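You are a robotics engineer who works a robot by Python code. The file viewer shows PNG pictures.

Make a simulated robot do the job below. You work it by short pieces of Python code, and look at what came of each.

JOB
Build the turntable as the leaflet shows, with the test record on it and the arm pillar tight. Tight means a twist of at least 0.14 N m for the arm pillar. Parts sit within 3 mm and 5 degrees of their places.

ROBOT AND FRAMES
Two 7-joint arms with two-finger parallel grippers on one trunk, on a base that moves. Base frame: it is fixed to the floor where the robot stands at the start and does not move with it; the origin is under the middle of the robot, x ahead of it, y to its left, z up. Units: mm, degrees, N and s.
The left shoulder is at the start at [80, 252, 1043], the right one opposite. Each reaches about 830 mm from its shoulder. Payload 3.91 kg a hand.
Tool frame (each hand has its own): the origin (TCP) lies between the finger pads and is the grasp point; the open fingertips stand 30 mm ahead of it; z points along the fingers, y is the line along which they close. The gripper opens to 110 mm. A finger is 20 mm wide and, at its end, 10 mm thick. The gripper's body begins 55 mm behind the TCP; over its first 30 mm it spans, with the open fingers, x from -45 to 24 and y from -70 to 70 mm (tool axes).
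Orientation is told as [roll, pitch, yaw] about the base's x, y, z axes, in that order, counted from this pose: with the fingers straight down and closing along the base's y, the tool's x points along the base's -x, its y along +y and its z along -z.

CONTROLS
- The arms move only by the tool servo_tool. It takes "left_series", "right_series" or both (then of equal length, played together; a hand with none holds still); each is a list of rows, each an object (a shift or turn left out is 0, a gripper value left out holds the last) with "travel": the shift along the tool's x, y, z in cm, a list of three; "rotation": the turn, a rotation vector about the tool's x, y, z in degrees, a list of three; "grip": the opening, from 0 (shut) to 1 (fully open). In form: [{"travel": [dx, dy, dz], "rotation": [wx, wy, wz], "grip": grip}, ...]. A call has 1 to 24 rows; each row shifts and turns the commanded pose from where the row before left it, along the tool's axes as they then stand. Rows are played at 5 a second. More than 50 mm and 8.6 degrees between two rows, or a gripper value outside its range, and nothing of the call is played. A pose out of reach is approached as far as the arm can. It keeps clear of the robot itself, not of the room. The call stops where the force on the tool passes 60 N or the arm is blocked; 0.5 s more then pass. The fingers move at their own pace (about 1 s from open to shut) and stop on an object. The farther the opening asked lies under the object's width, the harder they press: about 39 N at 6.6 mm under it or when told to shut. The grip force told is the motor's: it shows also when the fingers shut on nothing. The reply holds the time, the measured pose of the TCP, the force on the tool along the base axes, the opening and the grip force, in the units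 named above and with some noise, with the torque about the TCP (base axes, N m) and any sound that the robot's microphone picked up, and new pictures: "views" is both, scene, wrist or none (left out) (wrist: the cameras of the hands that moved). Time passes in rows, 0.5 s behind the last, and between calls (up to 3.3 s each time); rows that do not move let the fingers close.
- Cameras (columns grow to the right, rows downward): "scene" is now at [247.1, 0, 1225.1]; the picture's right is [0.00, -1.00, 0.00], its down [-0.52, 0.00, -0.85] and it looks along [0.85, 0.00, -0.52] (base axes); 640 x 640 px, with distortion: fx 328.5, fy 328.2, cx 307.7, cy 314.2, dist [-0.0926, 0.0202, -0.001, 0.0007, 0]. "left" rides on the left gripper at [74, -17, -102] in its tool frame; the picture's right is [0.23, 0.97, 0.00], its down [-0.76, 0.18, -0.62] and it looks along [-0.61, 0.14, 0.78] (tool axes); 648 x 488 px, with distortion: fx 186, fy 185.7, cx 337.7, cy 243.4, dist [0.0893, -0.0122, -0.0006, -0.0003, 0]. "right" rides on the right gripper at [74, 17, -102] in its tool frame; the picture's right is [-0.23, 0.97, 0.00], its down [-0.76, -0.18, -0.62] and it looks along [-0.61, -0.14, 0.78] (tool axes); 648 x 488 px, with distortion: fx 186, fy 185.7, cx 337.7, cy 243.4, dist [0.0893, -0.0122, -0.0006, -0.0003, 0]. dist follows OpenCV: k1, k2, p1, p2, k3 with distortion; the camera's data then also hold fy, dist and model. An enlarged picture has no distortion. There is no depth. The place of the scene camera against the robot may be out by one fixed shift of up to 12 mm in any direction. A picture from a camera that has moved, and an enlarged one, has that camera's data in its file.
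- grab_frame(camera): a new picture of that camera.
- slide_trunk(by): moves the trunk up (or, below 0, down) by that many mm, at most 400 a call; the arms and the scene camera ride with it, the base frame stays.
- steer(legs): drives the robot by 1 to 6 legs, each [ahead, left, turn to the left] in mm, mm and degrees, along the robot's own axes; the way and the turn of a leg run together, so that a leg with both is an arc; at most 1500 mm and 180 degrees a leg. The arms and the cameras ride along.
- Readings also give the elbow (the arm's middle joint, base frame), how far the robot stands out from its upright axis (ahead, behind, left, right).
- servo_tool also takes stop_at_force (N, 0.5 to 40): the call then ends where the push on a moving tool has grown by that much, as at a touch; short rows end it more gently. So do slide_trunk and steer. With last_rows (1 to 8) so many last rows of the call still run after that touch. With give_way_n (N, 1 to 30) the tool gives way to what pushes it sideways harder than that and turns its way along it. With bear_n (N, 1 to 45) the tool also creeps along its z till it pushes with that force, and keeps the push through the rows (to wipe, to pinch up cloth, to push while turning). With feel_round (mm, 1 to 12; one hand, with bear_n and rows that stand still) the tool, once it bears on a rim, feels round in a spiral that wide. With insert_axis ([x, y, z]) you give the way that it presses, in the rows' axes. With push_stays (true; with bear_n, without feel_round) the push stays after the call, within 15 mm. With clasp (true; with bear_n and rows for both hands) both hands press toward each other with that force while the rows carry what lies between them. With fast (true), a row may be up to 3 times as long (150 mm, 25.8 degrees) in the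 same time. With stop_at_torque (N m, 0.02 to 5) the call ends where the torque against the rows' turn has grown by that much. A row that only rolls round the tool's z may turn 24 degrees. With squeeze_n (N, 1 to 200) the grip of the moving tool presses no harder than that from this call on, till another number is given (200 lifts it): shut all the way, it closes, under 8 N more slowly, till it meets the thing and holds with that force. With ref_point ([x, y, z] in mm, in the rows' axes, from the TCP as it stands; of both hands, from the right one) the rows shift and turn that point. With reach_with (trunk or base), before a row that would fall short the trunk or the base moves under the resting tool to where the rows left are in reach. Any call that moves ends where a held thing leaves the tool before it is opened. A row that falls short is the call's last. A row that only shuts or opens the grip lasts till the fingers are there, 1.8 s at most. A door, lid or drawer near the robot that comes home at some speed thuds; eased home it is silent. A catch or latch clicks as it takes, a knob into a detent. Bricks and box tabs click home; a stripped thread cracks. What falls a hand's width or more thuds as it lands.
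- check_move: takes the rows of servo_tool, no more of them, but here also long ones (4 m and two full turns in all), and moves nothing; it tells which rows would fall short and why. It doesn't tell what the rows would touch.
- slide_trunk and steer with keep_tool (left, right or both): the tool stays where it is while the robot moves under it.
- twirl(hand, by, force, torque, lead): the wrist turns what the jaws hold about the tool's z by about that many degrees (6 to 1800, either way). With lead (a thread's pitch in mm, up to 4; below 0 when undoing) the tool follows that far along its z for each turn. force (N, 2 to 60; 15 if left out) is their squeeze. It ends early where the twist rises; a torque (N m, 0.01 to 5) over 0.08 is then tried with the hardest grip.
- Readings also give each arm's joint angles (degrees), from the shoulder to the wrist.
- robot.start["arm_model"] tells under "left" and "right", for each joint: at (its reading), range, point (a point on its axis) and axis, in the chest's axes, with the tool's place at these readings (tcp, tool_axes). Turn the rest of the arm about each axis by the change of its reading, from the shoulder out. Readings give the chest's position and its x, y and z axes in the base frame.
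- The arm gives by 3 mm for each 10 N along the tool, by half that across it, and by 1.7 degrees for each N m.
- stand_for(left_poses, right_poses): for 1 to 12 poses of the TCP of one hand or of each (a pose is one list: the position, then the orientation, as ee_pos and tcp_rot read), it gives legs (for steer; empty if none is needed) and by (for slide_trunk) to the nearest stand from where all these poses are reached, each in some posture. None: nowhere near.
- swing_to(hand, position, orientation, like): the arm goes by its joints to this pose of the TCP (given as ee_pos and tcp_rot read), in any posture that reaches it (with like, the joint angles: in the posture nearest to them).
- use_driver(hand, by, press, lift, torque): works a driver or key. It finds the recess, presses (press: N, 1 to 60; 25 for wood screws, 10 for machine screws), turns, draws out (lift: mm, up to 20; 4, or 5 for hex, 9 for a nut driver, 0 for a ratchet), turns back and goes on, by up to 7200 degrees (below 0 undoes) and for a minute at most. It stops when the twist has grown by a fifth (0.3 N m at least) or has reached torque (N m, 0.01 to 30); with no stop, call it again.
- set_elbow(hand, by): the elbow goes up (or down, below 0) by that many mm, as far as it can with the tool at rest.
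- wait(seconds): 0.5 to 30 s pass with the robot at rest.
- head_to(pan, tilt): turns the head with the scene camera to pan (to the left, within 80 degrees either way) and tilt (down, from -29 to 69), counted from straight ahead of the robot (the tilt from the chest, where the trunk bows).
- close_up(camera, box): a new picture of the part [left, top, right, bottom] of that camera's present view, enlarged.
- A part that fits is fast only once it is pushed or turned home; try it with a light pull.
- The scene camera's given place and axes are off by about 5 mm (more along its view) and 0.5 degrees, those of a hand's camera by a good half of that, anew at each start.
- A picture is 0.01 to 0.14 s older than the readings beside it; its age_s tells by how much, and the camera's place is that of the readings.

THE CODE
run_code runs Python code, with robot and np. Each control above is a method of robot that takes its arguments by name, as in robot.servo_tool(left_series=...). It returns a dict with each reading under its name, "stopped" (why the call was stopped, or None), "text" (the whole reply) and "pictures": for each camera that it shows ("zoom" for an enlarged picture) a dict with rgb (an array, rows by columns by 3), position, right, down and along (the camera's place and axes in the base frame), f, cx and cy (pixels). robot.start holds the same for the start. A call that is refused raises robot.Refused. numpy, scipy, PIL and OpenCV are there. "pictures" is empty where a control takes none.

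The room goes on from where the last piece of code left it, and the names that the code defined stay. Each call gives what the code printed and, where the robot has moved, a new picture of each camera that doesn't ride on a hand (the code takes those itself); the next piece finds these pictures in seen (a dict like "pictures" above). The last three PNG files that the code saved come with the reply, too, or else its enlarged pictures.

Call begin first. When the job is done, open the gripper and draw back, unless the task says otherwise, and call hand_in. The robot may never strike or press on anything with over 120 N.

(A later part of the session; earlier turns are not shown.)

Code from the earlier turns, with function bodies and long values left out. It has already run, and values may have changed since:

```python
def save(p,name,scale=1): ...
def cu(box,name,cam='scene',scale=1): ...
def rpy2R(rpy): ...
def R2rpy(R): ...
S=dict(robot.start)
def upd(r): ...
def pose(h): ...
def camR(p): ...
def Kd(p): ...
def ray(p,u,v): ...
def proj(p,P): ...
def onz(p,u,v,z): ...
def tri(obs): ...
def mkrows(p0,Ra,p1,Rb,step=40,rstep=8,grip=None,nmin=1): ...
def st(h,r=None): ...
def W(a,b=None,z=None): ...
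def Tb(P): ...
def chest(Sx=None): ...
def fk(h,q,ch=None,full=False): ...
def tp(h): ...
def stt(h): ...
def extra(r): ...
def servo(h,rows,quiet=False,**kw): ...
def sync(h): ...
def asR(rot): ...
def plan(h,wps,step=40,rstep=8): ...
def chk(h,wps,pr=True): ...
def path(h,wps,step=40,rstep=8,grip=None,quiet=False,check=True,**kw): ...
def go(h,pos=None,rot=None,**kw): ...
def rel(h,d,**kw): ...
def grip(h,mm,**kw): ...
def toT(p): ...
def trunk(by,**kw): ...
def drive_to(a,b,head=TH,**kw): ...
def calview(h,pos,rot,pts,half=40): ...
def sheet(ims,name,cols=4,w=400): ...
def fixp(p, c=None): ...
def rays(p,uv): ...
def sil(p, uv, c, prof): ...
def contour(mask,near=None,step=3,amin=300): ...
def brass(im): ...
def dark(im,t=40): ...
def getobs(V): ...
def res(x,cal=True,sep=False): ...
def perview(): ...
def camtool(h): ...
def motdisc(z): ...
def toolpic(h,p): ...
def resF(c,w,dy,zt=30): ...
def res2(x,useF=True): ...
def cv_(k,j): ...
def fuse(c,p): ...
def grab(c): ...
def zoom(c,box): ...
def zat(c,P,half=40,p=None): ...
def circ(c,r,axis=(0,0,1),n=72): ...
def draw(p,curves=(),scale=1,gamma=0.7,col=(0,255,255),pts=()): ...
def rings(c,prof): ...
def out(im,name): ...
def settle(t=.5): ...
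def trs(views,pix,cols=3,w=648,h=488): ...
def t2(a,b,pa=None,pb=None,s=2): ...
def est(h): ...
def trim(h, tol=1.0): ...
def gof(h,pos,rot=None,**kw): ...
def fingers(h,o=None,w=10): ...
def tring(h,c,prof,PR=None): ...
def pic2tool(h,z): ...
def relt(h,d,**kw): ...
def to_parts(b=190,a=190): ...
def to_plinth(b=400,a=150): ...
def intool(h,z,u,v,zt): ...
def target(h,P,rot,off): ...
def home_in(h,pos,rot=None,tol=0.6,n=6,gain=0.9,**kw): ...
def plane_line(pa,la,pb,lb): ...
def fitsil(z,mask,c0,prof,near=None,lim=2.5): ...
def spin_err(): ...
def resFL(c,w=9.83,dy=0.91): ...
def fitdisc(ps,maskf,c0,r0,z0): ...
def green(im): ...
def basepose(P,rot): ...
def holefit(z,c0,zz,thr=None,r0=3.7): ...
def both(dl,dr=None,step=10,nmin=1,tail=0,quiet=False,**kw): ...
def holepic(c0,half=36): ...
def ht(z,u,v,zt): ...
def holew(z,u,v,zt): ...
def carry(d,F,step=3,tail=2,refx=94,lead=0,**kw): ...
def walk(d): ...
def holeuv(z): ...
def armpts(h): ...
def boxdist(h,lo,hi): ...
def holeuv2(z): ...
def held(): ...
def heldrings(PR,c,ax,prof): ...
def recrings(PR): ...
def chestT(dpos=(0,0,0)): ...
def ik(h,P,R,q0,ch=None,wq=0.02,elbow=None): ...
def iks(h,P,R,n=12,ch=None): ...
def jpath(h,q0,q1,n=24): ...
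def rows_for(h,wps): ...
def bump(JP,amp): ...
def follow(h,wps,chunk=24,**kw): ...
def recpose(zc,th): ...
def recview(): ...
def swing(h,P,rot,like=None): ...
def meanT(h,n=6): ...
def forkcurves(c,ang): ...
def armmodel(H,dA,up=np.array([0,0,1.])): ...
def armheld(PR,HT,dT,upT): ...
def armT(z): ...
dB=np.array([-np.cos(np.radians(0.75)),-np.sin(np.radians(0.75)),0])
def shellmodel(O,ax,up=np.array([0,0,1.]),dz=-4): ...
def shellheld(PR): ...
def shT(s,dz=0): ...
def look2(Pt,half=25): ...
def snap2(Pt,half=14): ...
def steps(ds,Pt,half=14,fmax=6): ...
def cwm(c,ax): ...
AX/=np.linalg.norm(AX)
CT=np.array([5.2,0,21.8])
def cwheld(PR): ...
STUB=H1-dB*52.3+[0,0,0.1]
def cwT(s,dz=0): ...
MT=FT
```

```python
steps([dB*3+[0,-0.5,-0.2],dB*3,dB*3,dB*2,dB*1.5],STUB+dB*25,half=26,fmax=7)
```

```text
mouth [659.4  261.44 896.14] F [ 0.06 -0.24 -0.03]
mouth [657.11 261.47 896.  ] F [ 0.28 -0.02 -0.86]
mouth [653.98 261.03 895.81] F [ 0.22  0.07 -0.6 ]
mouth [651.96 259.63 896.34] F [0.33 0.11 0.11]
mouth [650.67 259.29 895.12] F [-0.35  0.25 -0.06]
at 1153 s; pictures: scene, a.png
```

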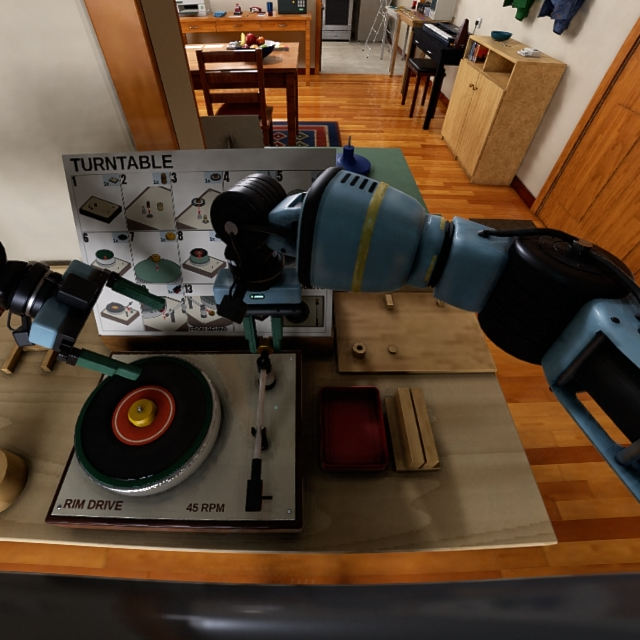

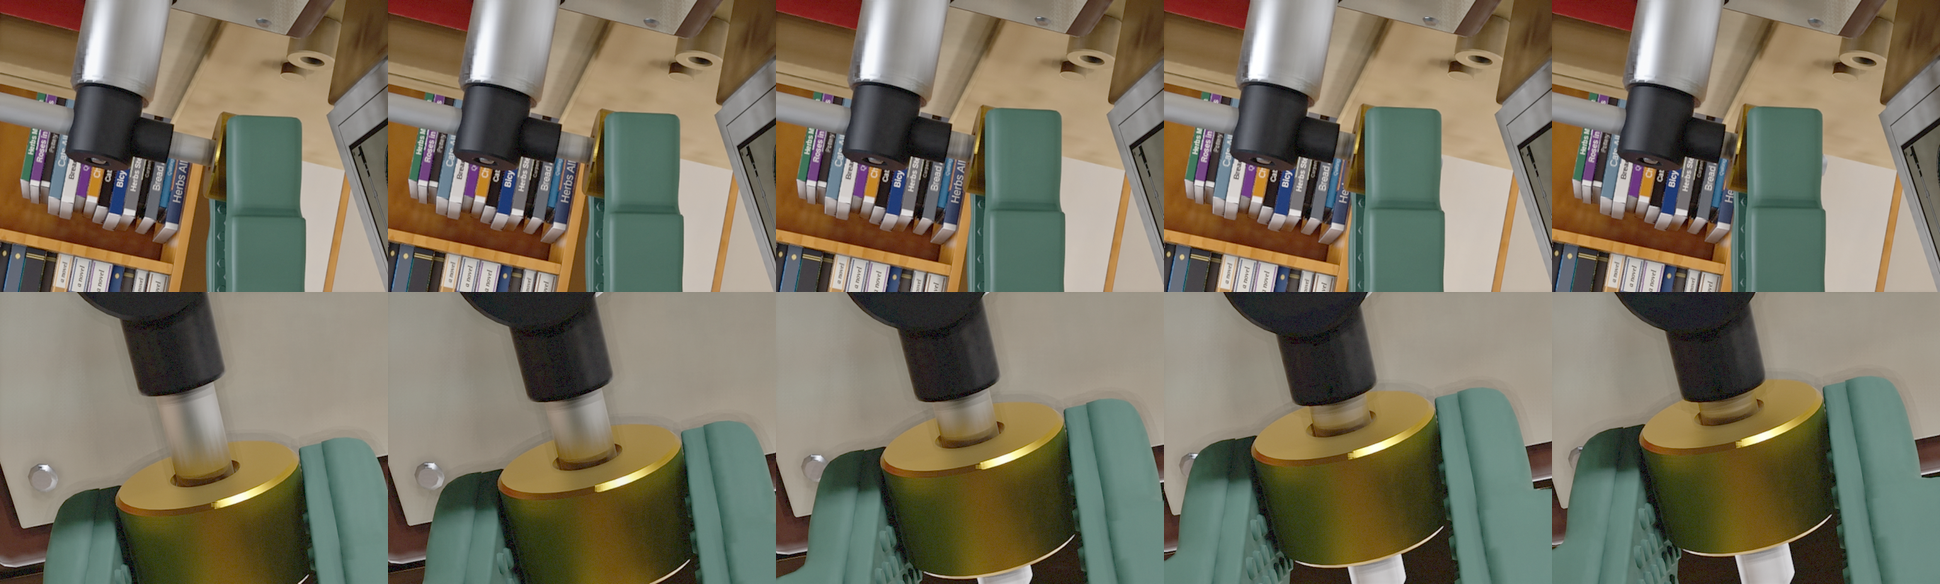

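```python
steps([dB*1.2+[0,0.3,0.3],dB*1.2,dB*1.0,dB*1.0,dB*1.0],STUB+dB*28,half=20,fmax=7)
```

```text
mouth [648.65 261.81 896.11] F [ 0.59 -0.08 -0.36]
mouth [647.78 261.52 896.79] F [ 0.09 -0.05 -0.27]
mouth [647.33 260.87 895.97] F [0.22 0.25 0.23]
mouth [646.54 260.59 895.71] F [ 1.47  0.47 -0.08]
mouth [646.99 259.76 895.35] F [ 4.92  0.68 -0.07]
at 1158 s; pictures: scene, a.png
```

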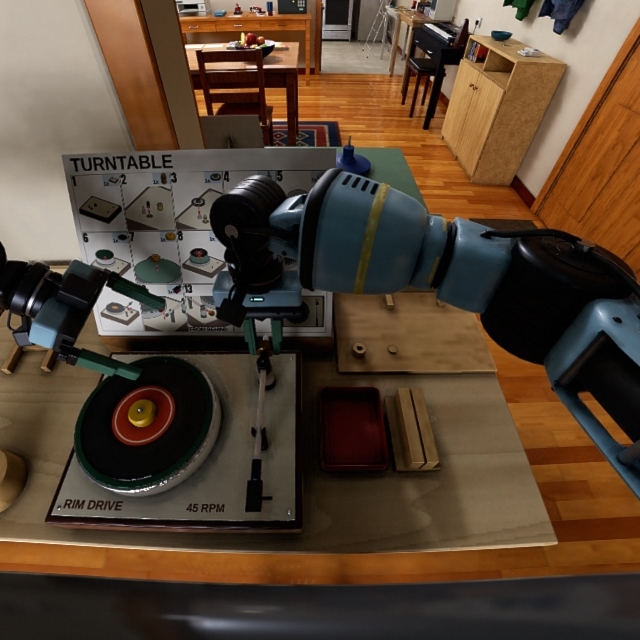

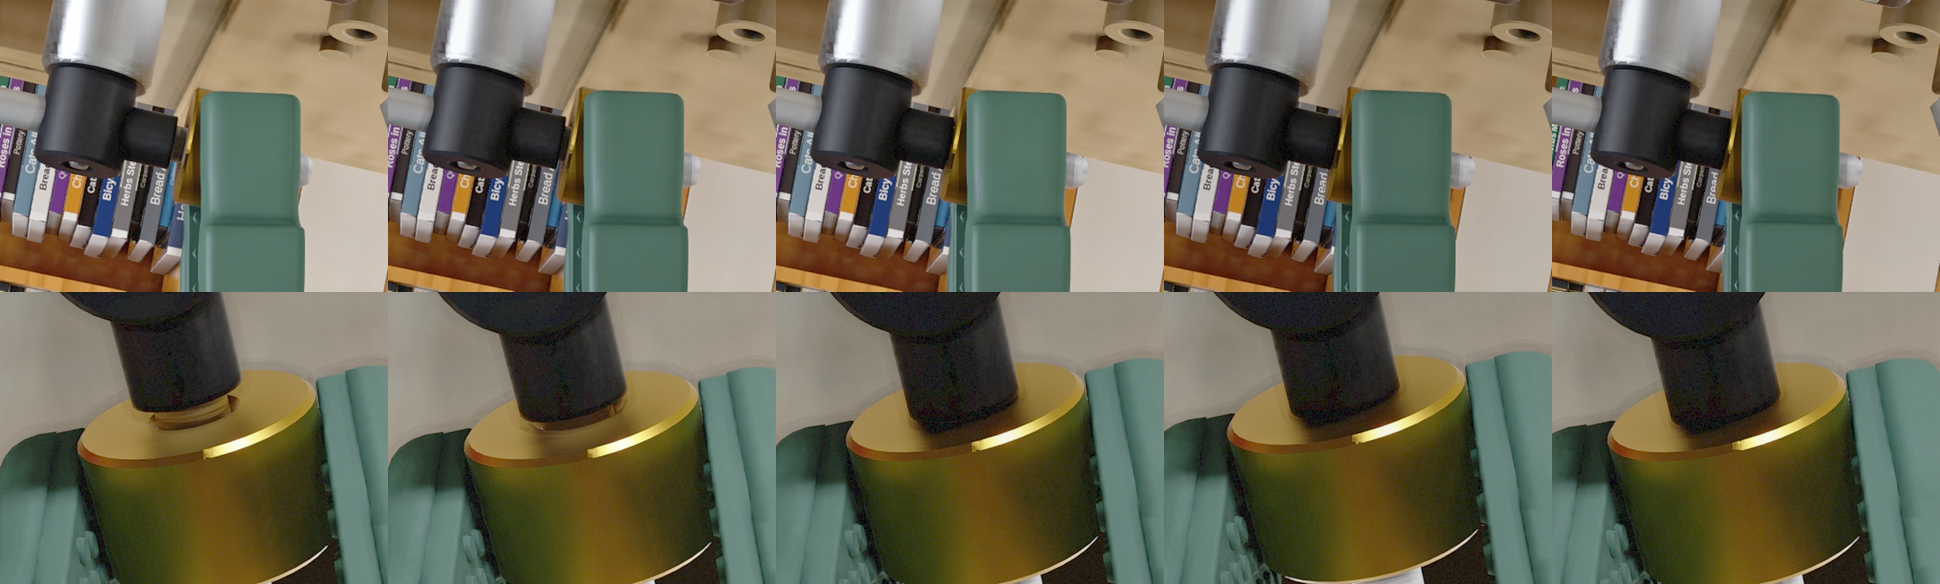

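```python
steps([dB*1.0,dB*0.8],STUB+dB*28,half=20,fmax=10)
F=Tb(S['right_mean force']); print(F)
for i in range(8):
    if F[0]<2.0: break
    rel('right',-dB*0.6,check=False,quiet=True); r=upd(robot.wait(seconds=0.5)); extra(r); F=Tb(S['right_mean force']); print(F)
zl=zat('left',STUB+dB*28,25); zr=zat('right',STUB+dB*28,25)
sheet([draw(zl,gamma=0.55),draw(zr,gamma=0.5)],'b.png',2,900)
```

```text
mouth [647.   259.76 895.35] F [ 4.98  0.75 -0.24]
mouth [647.   259.82 895.33] F [ 6.37 -0.38  0.15]
[ 6.37 -0.38  0.15]
[ 6.58 -0.5   0.19]
[ 4.67  0.23 -0.65]
[ 2.51 -0.68  0.18]
[2.76 0.07 0.17]
[ 1.02 -0.7   0.28]
at 1164 s; pictures: scene, a.png, b.png
```

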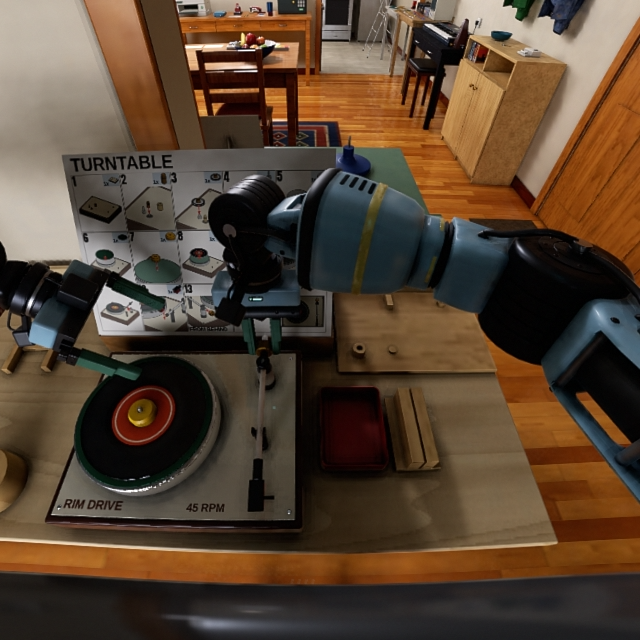

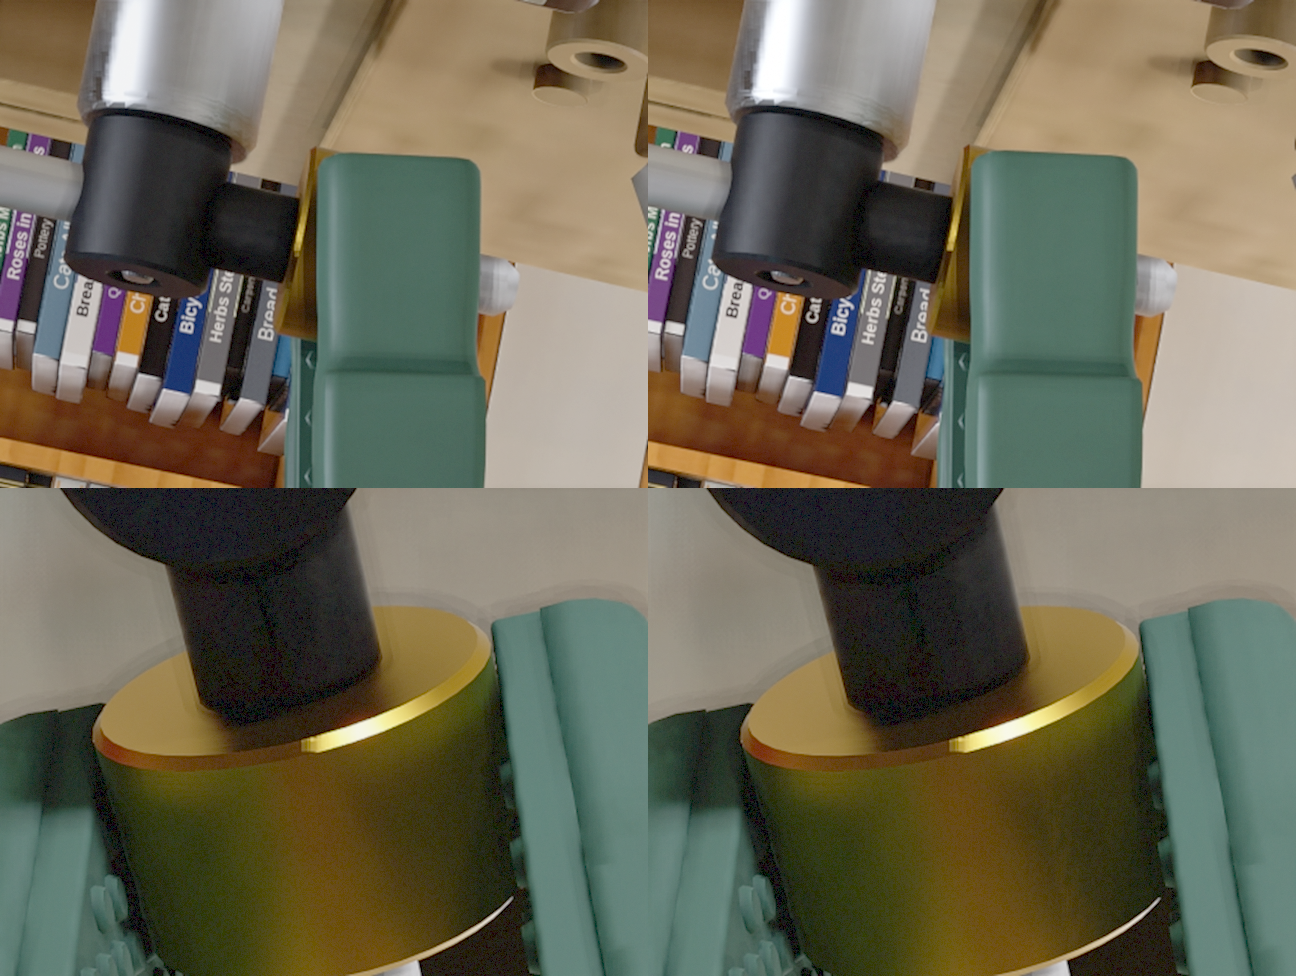

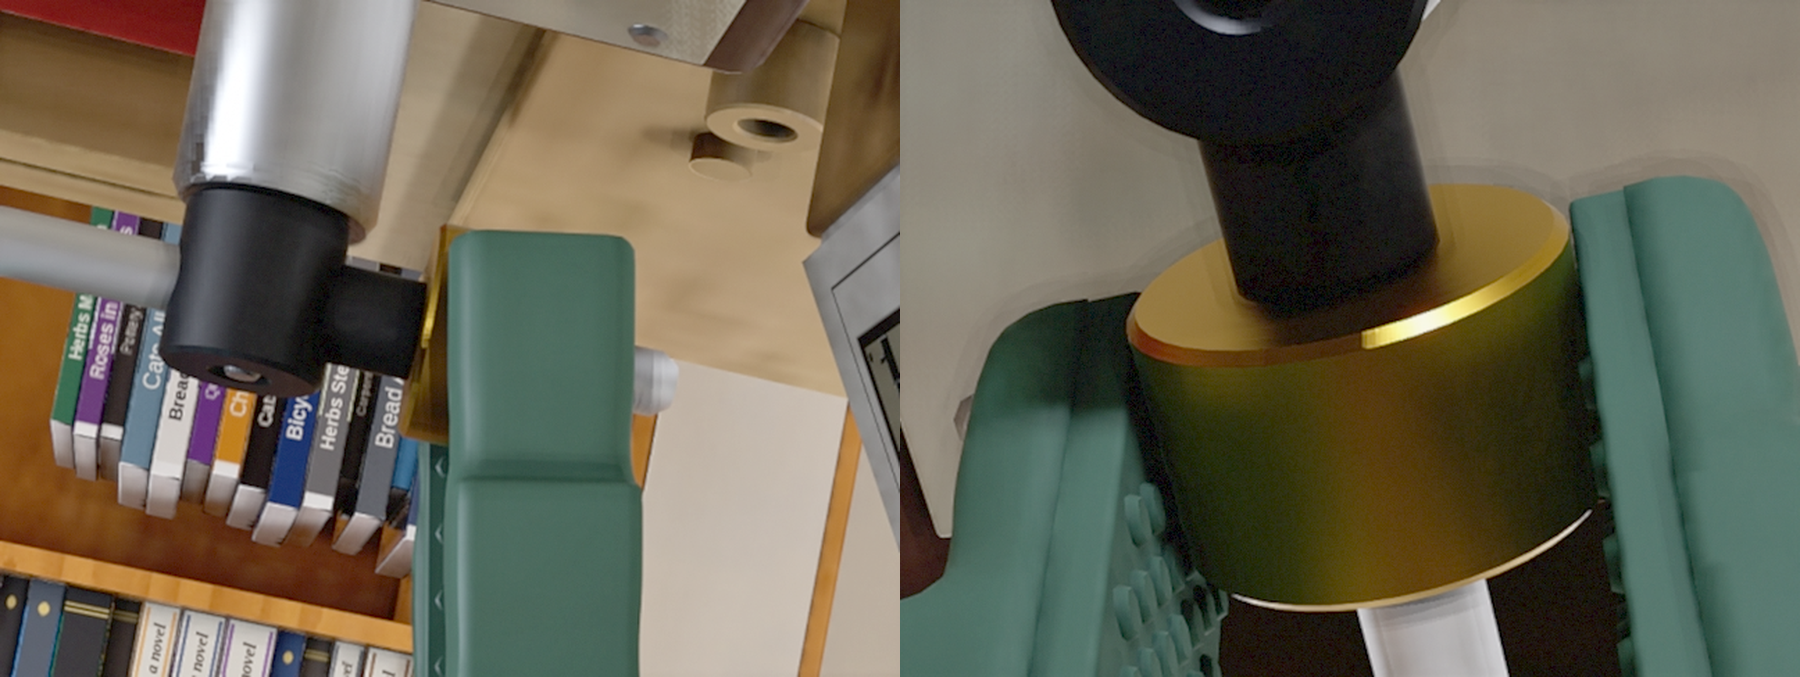

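```python
steps([-dB*1.0,-dB*1.0,-dB*1.0,-dB*1.5],STUB+dB*28,half=20,fmax=3)
```

```text
mouth [647.15 262.11 895.9 ] F [-0.32  0.09  0.37]
mouth [648.97 261.47 896.06] F [-0.65  0.32 -0.04]
mouth [649.83 261.27 894.96] F [-0.22 -0.01  0.36]
mouth [650.94 260.8  895.23] F [-0.58 -0.23  1.41]
at 1168 s; pictures: scene, a.png
```

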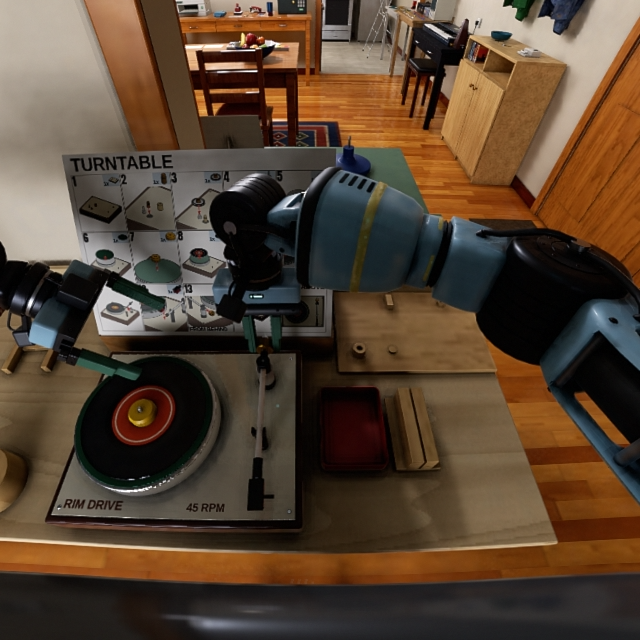

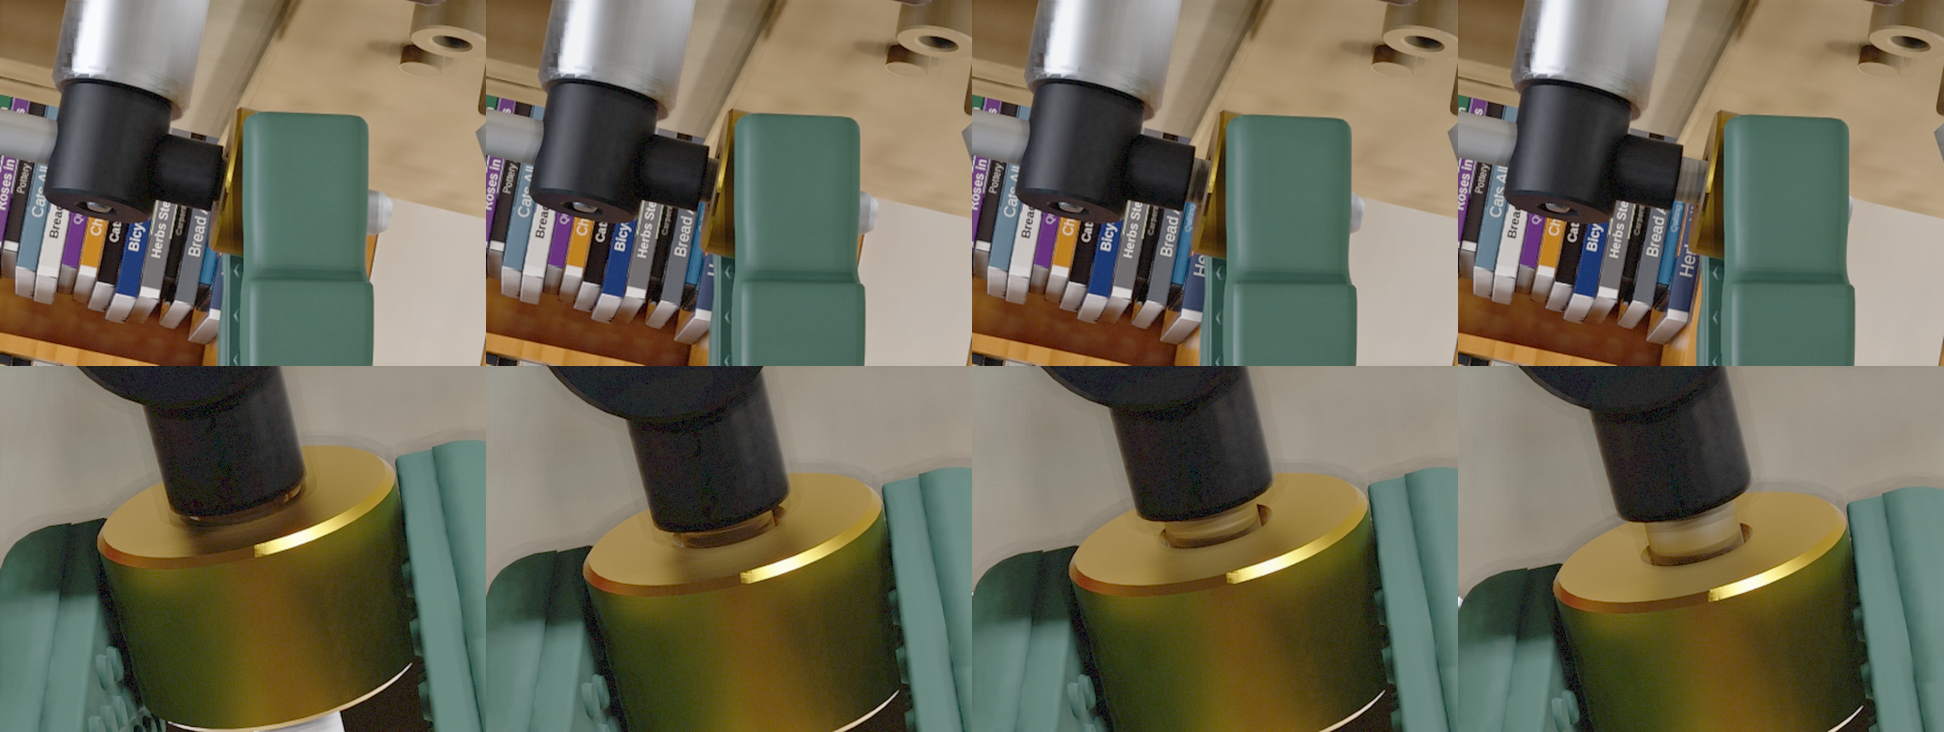

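```python
def slide(n,d,fmax=4):
    for i in range(n):
        F=Tb(S['right_mean force']) if 'right_mean force' in S else np.zeros(3)
        corr=np.array([0,np.clip(F[1]*0.3,-0.5,0.5),np.clip((F[2]+0.45)*0.3,-0.5,0.5)])
        rel('right',d+corr,check=False,quiet=True); r=upd(robot.wait(seconds=0.5)); extra(r)
        P,R=est('right'); F=Tb(S['right_mean force']); print('face',P+R@MT,'F',F)
        if np.linalg.norm(F)>fmax: return False
    return True
ok=slide(12,-dB*3)
zl,zr=look2(STUB,32)
```

```text
face [654.64 260.92 896.35] F [ 0.03 -0.14  1.13]
face [657.88 261.76 896.4 ] F [-0.02  0.4  -0.18]
face [659.73 261.32 897.05] F [ 0.23 -0.2  -1.11]
face [663.94 261.06 896.8 ] F [ 0.27 -0.28 -0.86]
face [666.68 261.93 896.01] F [-0.1  -0.42 -1.07]
face [669.1  262.55 896.45] F [-0.34  0.08 -0.95]
face [671.92 262.16 896.7 ] F [ 0.25 -0.24 -0.67]
face [673.56 261.65 895.6 ] F [-0.14 -0.45  0.32]
face [678.27 261.67 895.97] F [ 0.07  0.19 -0.57]
face [679.82 260.85 895.85] F [-0.16 -0.24 -0.42]
face [683.89 261.4  896.08] F [-0.42 -0.04 -0.64]
face [686.79 261.38 896.34] F [-0.21 -0.16 -0.85]
at 1180 s; pictures: scene, a.png
```

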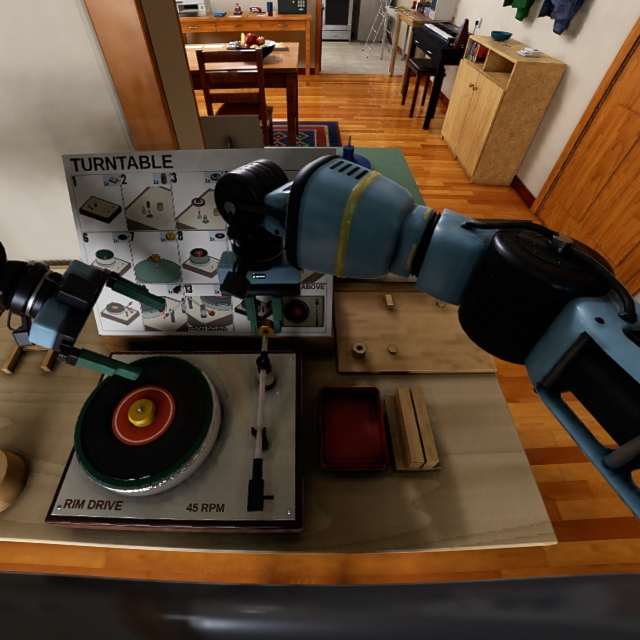

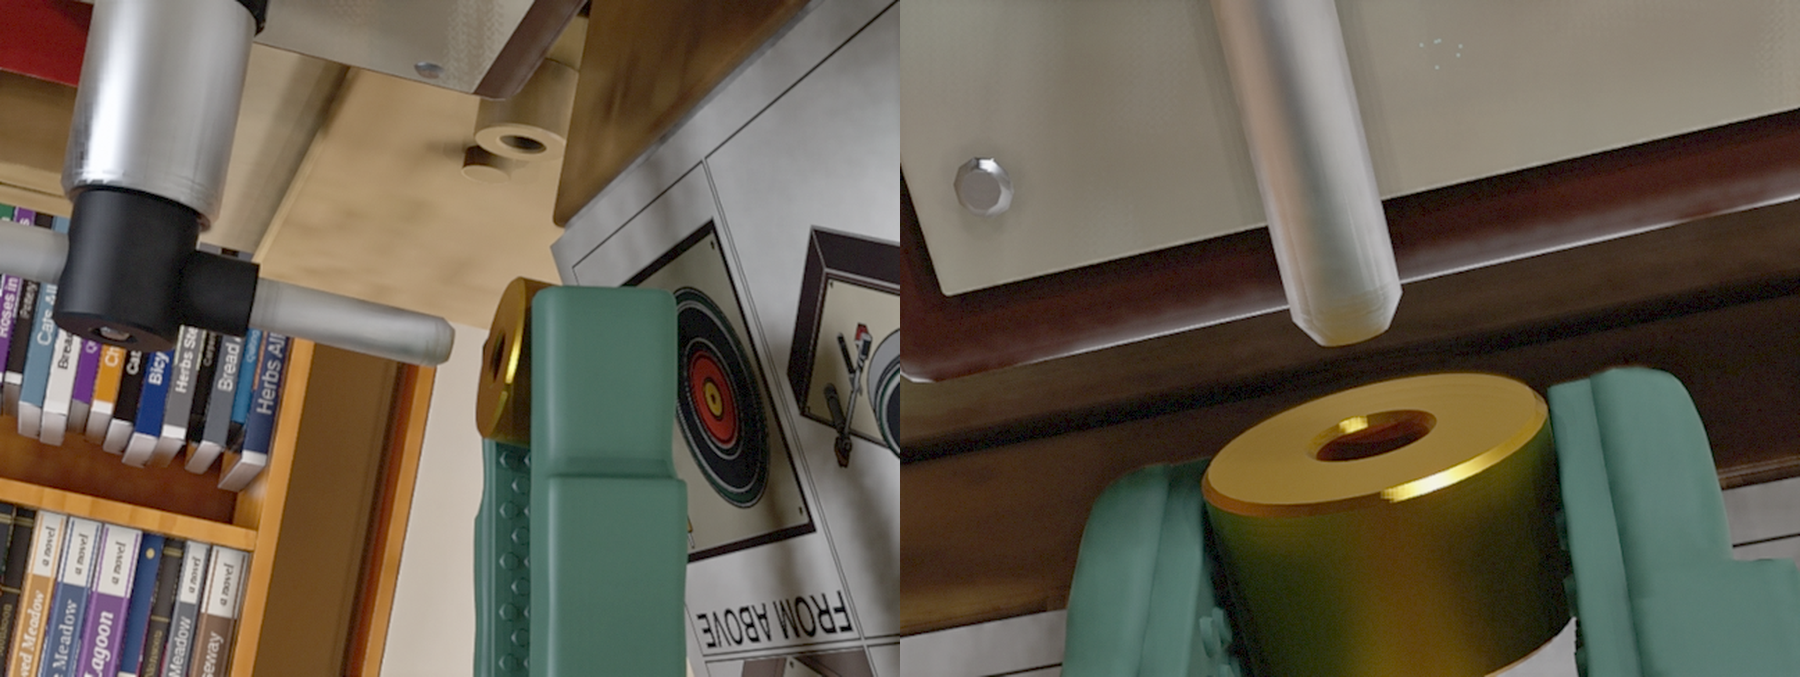

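```python
RF=[0,10.3,-179.25]; FT2=CT+AX*7.7; print(asR(RF)@AX)
def cwT2(s,dz=0): return target('right',STUB-dB*s+[0,0,dz],RF,FT2)
rel('right',[0,0,40],step=10)
path('right',[([630,250,1000],[0,0,0]),([620,230,1000],[0,0,-90]),([630,250,1000],[0,0,-179.25]),(cwT2(0,60),RF)],step=25); settle()
r=go('right',cwT2(14,36),RF,step=6,stop_at_force=5); settle()
home_in('right',cwT2(14,34),RF,tol=0.8,gain=0.6,n=3)
r=rel('right',[0,0,-34],step=4,stop_at_force=4); settle()
MT=FT2; P,R=est('right'); print('face',P+R@MT,R2rpy(R))
zl,zr=look2(STUB,36)
```

```text
[-1.   -0.01 -0.  ]
right: T [701.95 260.7  955.1 ] rpy [ 0.3 10.5  0.7] F [ 0.06  0.13 -0.5 ] Tq [0.03 0.02 0.04] open 24.6 gf 38.8 
right: T [678.87 260.68 978.5 ] rpy [  -0.1   10.6 -179.3] F [ 0.47  0.16 -0.2 ] Tq [-0.    0.01 -0.03] open 24.6 gf 38.9 
right: T [693.76 260.28 955.7 ] rpy [  -0.1   10.5 -179.3] F [-0.6   0.22 -0.4 ] Tq [ 0.01 -0.02  0.01] open 24.6 gf 39.2 
home_in 2 err [-0.18  0.09  1.1 ] [  -0.05   10.49 -179.24]
right: T [691.83 261.96 915.8 ] rpy [  -0.1   10.6 -179.3] F [-0.13  0.7  -1.1 ] Tq [ 0.01 -0.02  0.  ] open 24.6 gf 39.3 
face [692.79 261.88 895.88] [  -0.15   10.47 -179.26]
at 1196 s; pictures: scene, a.png
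```

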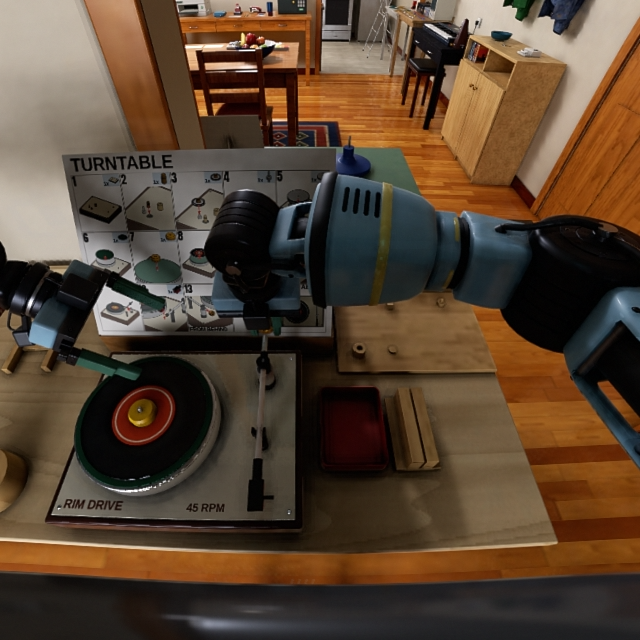

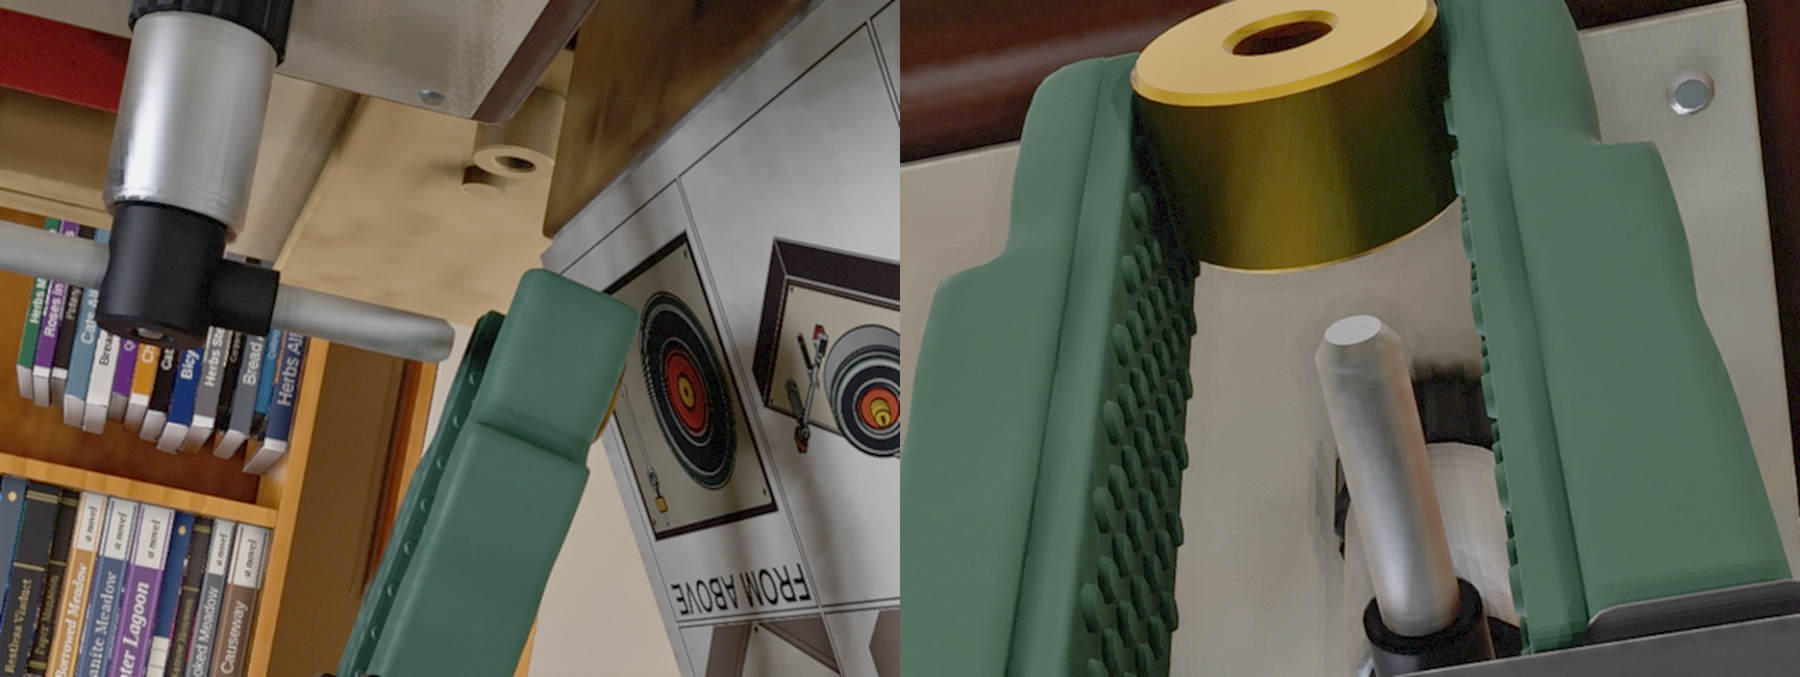

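```python
rel('right',dB*8+[0,-0.6,0.2],step=2,quiet=True)
steps([dB*2.5,dB*1.2],STUB+[8,0,0],half=26,fmax=3)
```

```text
mouth [681.73 260.9  896.39] F [ 0.13 -0.22 -0.2 ]
mouth [680.36 260.73 895.95] F [ 0.07 -0.15 -0.43]
at 1199 s; pictures: scene, a.png
```

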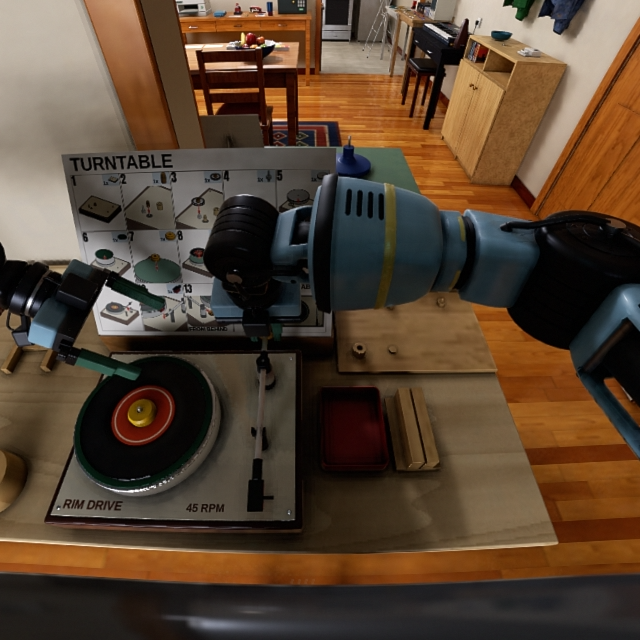

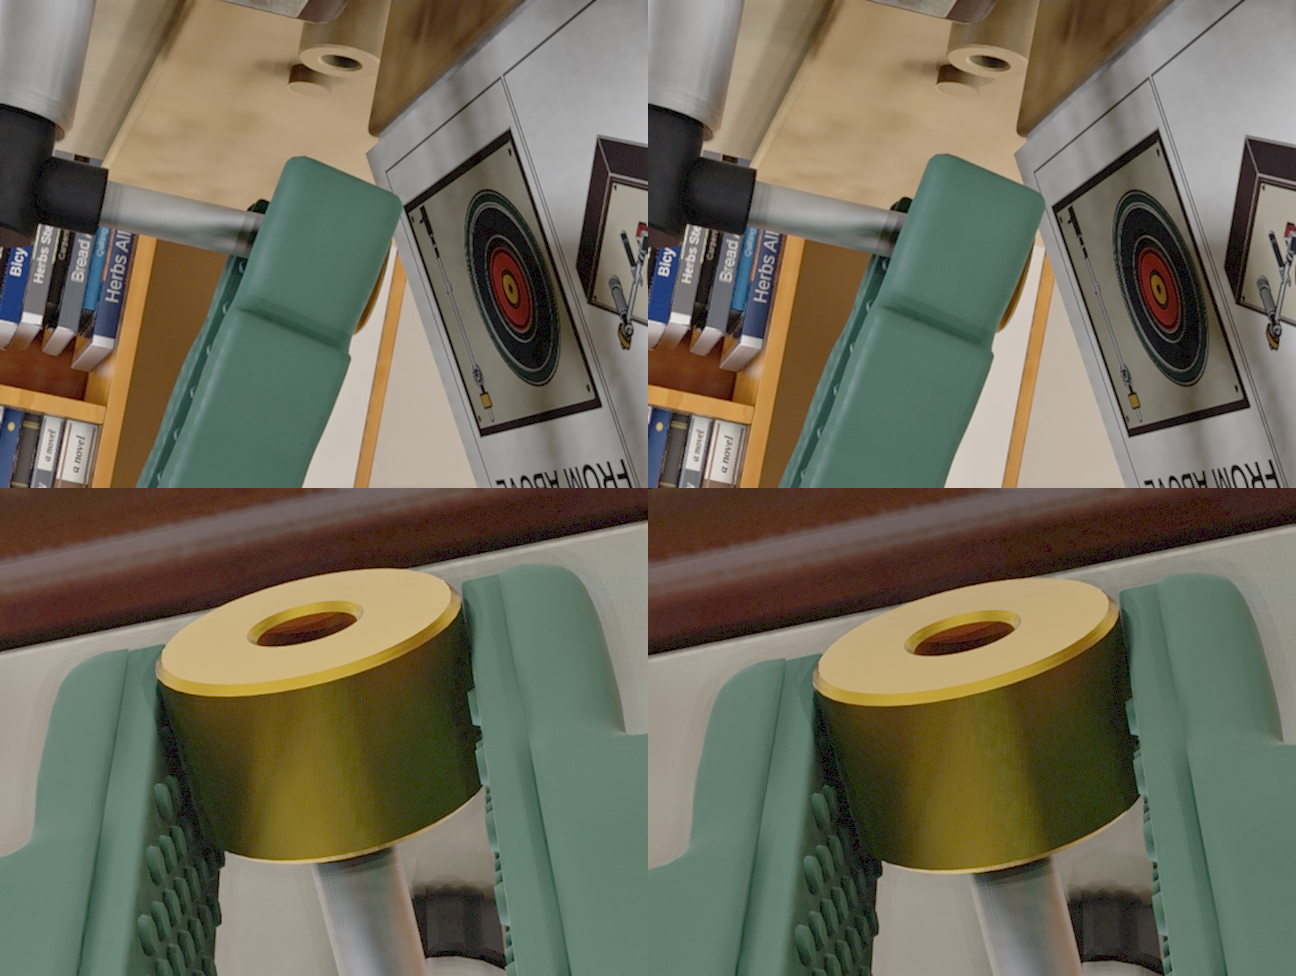

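```python
steps([dB*0.7+[0,0.45,0.1],dB*0.8,dB*0.8,dB*0.8,dB*1.0],STUB+[4,0,0],half=26,fmax=3)
```

```text
mouth [679.28 262.79 896.26] F [-0.32  0.35 -0.55]
mouth [679.66 261.27 895.97] F [ 0.77 -0.5  -0.61]
mouth [678.29 260.51 895.03] F [-0.09 -0.05 -0.73]
mouth [677.77 260.44 894.88] F [0.6  0.12 0.24]
mouth [676.76 261.44 896.66] F [-0.   -0.09  0.13]
at 1204 s; pictures: scene, a.png
```

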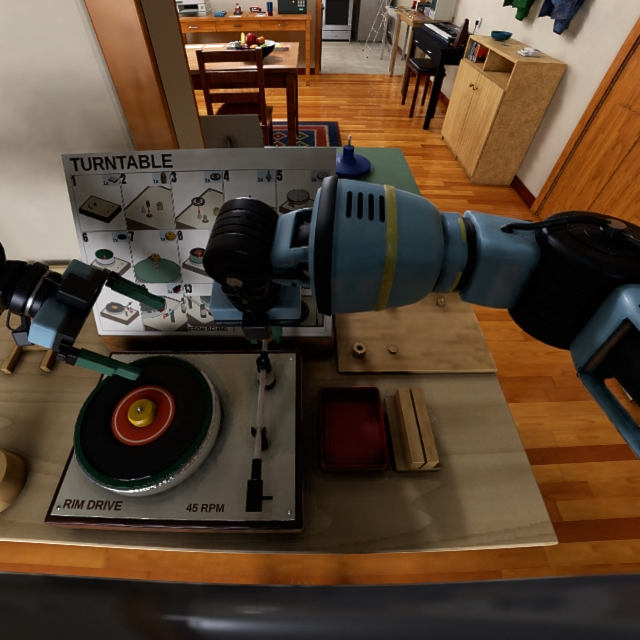

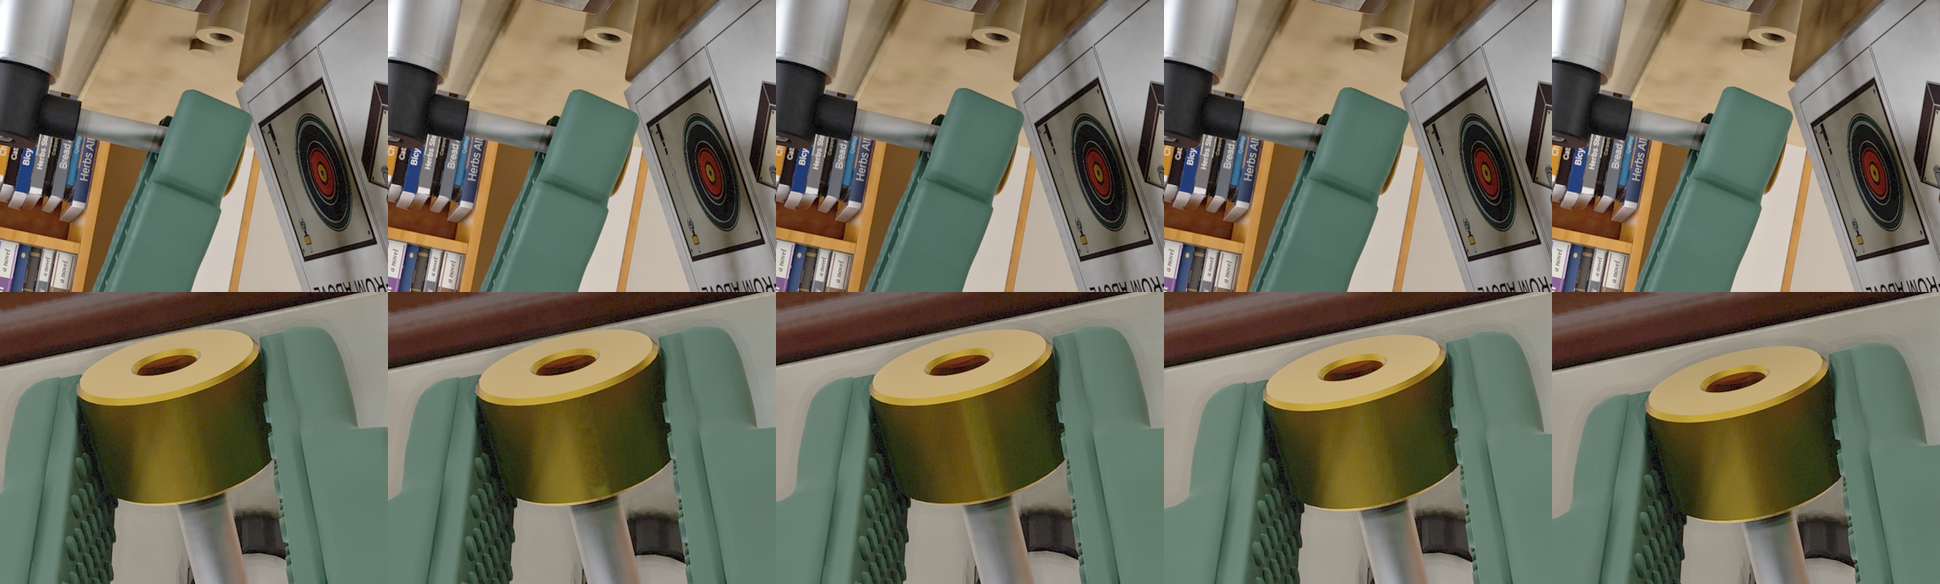

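```python
ok=slide(2,dB*1.5,fmax=3) and slide(7,dB*3,fmax=4) and slide(7,dB*1.1,fmax=5)
zl,zr=look2(STUB+dB*22,28)
```

```text
face [674.65 261.39 895.74] F [0.11 0.1  0.08]
face [672.44 261.88 896.74] F [-0.02 -0.31 -0.29]
face [669.97 260.51 895.69] F [ 0.15  0.55 -0.68]
face [668.01 261.52 896.16] F [ 0.02  0.32 -0.18]
face [665.43 262.69 895.73] F [ 0.05 -0.35  0.  ]
face [660.38 261.43 896.03] F [ 0.   -0.14 -0.59]
face [659.35 262.04 896.21] F [-0.   -0.43 -0.38]
face [656.17 261.18 896.47] F [-0.11 -0.14 -0.59]
face [654.37 261.67 896.68] F [ 0.29  0.07 -0.63]
face [652.38 261.48 895.62] F [ 0.12  0.06 -0.08]
face [651.49 262.45 895.36] F [-0.   -0.31 -0.39]
face [649.71 261.54 895.32] F [ 0.11 -0.21  0.36]
face [648.63 261.39 895.65] F [-0.31 -0.36  0.1 ]
face [647.28 261.64 896.83] F [ 0.35 -0.2  -1.07]
face [647.19 261.46 896.61] F [2.58 0.17 0.35]
face [646.74 261.22 896.69] F [ 4.88  0.69 -0.44]
at 1220 s; pictures: scene, a.png
```

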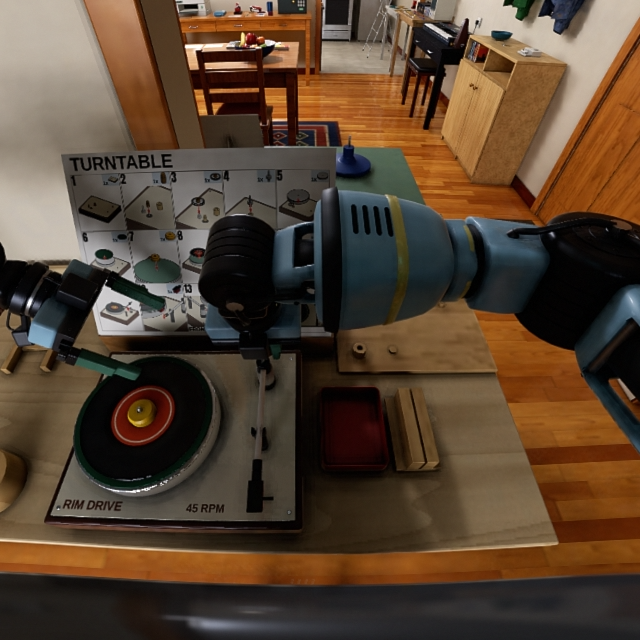

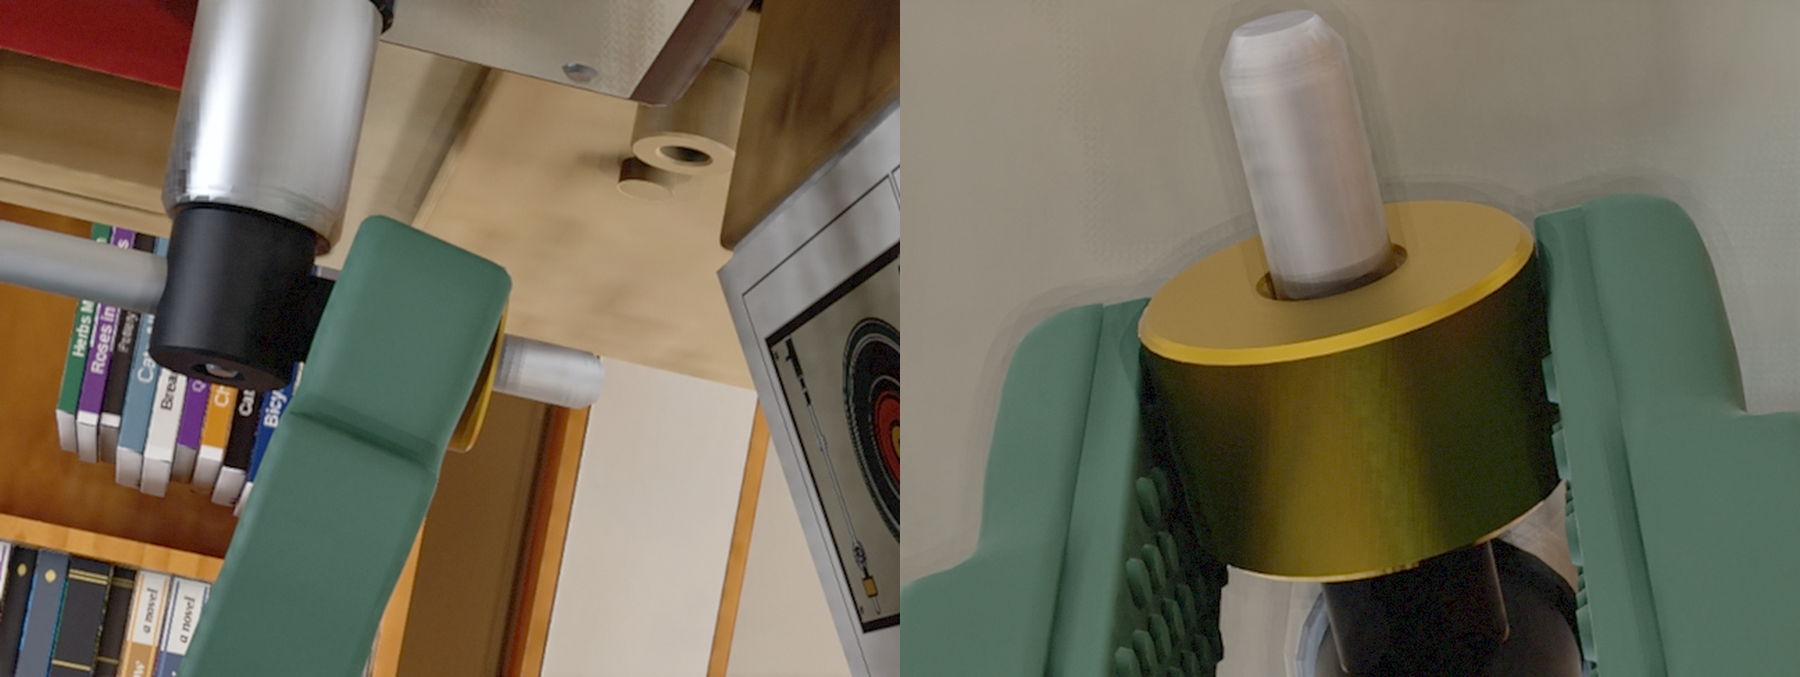

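```python
slide(1,dB*1.0,fmax=10)
slide(3,-dB*1.3,fmax=10)
ok=slide(15,-dB*3,fmax=4)
zl,zr=look2(STUB,36)
```

```text
face [646.72 260.61 896.72] F [6.94 0.79 0.17]
face [646.74 260.52 896.66] F [ 6.06  0.88 -0.32]
face [646.73 260.97 896.04] F [ 2.32 -1.44 -0.4 ]
face [647.04 261.18 896.74] F [ 0.59 -0.1  -1.19]
face [649.87 261.04 896.16] F [-0.15 -0.13 -1.  ]
face [654.23 261.33 896.32] F [-0.52 -0.08 -0.55]
face [656.96 260.57 896.09] F [-0.08  0.25 -1.29]
face [660.19 260.72 895.26] F [ 0.17  0.07 -0.47]
face [661.79 261.31 896.51] F [ 0.13 -0.21 -0.69]
face [665.19 261.48 896.75] F [ 0.34 -0.12  0.11]
face [668.71 261.56 897.57] F [-0.11 -0.04 -0.43]
face [671.65 261.49 896.44] F [ 0.1  -0.51 -0.84]
face [674.22 260.88 895.64] F [ 0.15  0.06 -0.99]
face [677.71 260.83 896.4 ] F [-0.08  0.35 -1.12]
face [680.83 260.97 896.2 ] F [-0.09 -0.14 -0.47]
face [682.38 261.02 896.87] F [-0.03 -0.03 -0.96]
face [686.19 261.46 895.29] F [ 0.17 -0.08 -0.6 ]
face [689.3  261.95 896.05] F [-0.06 -0.46 -0.41]
face [691.48 260.73 896.81] F [-0.11  0.12 -0.44]
at 1239 s; pictures: scene, a.png
```

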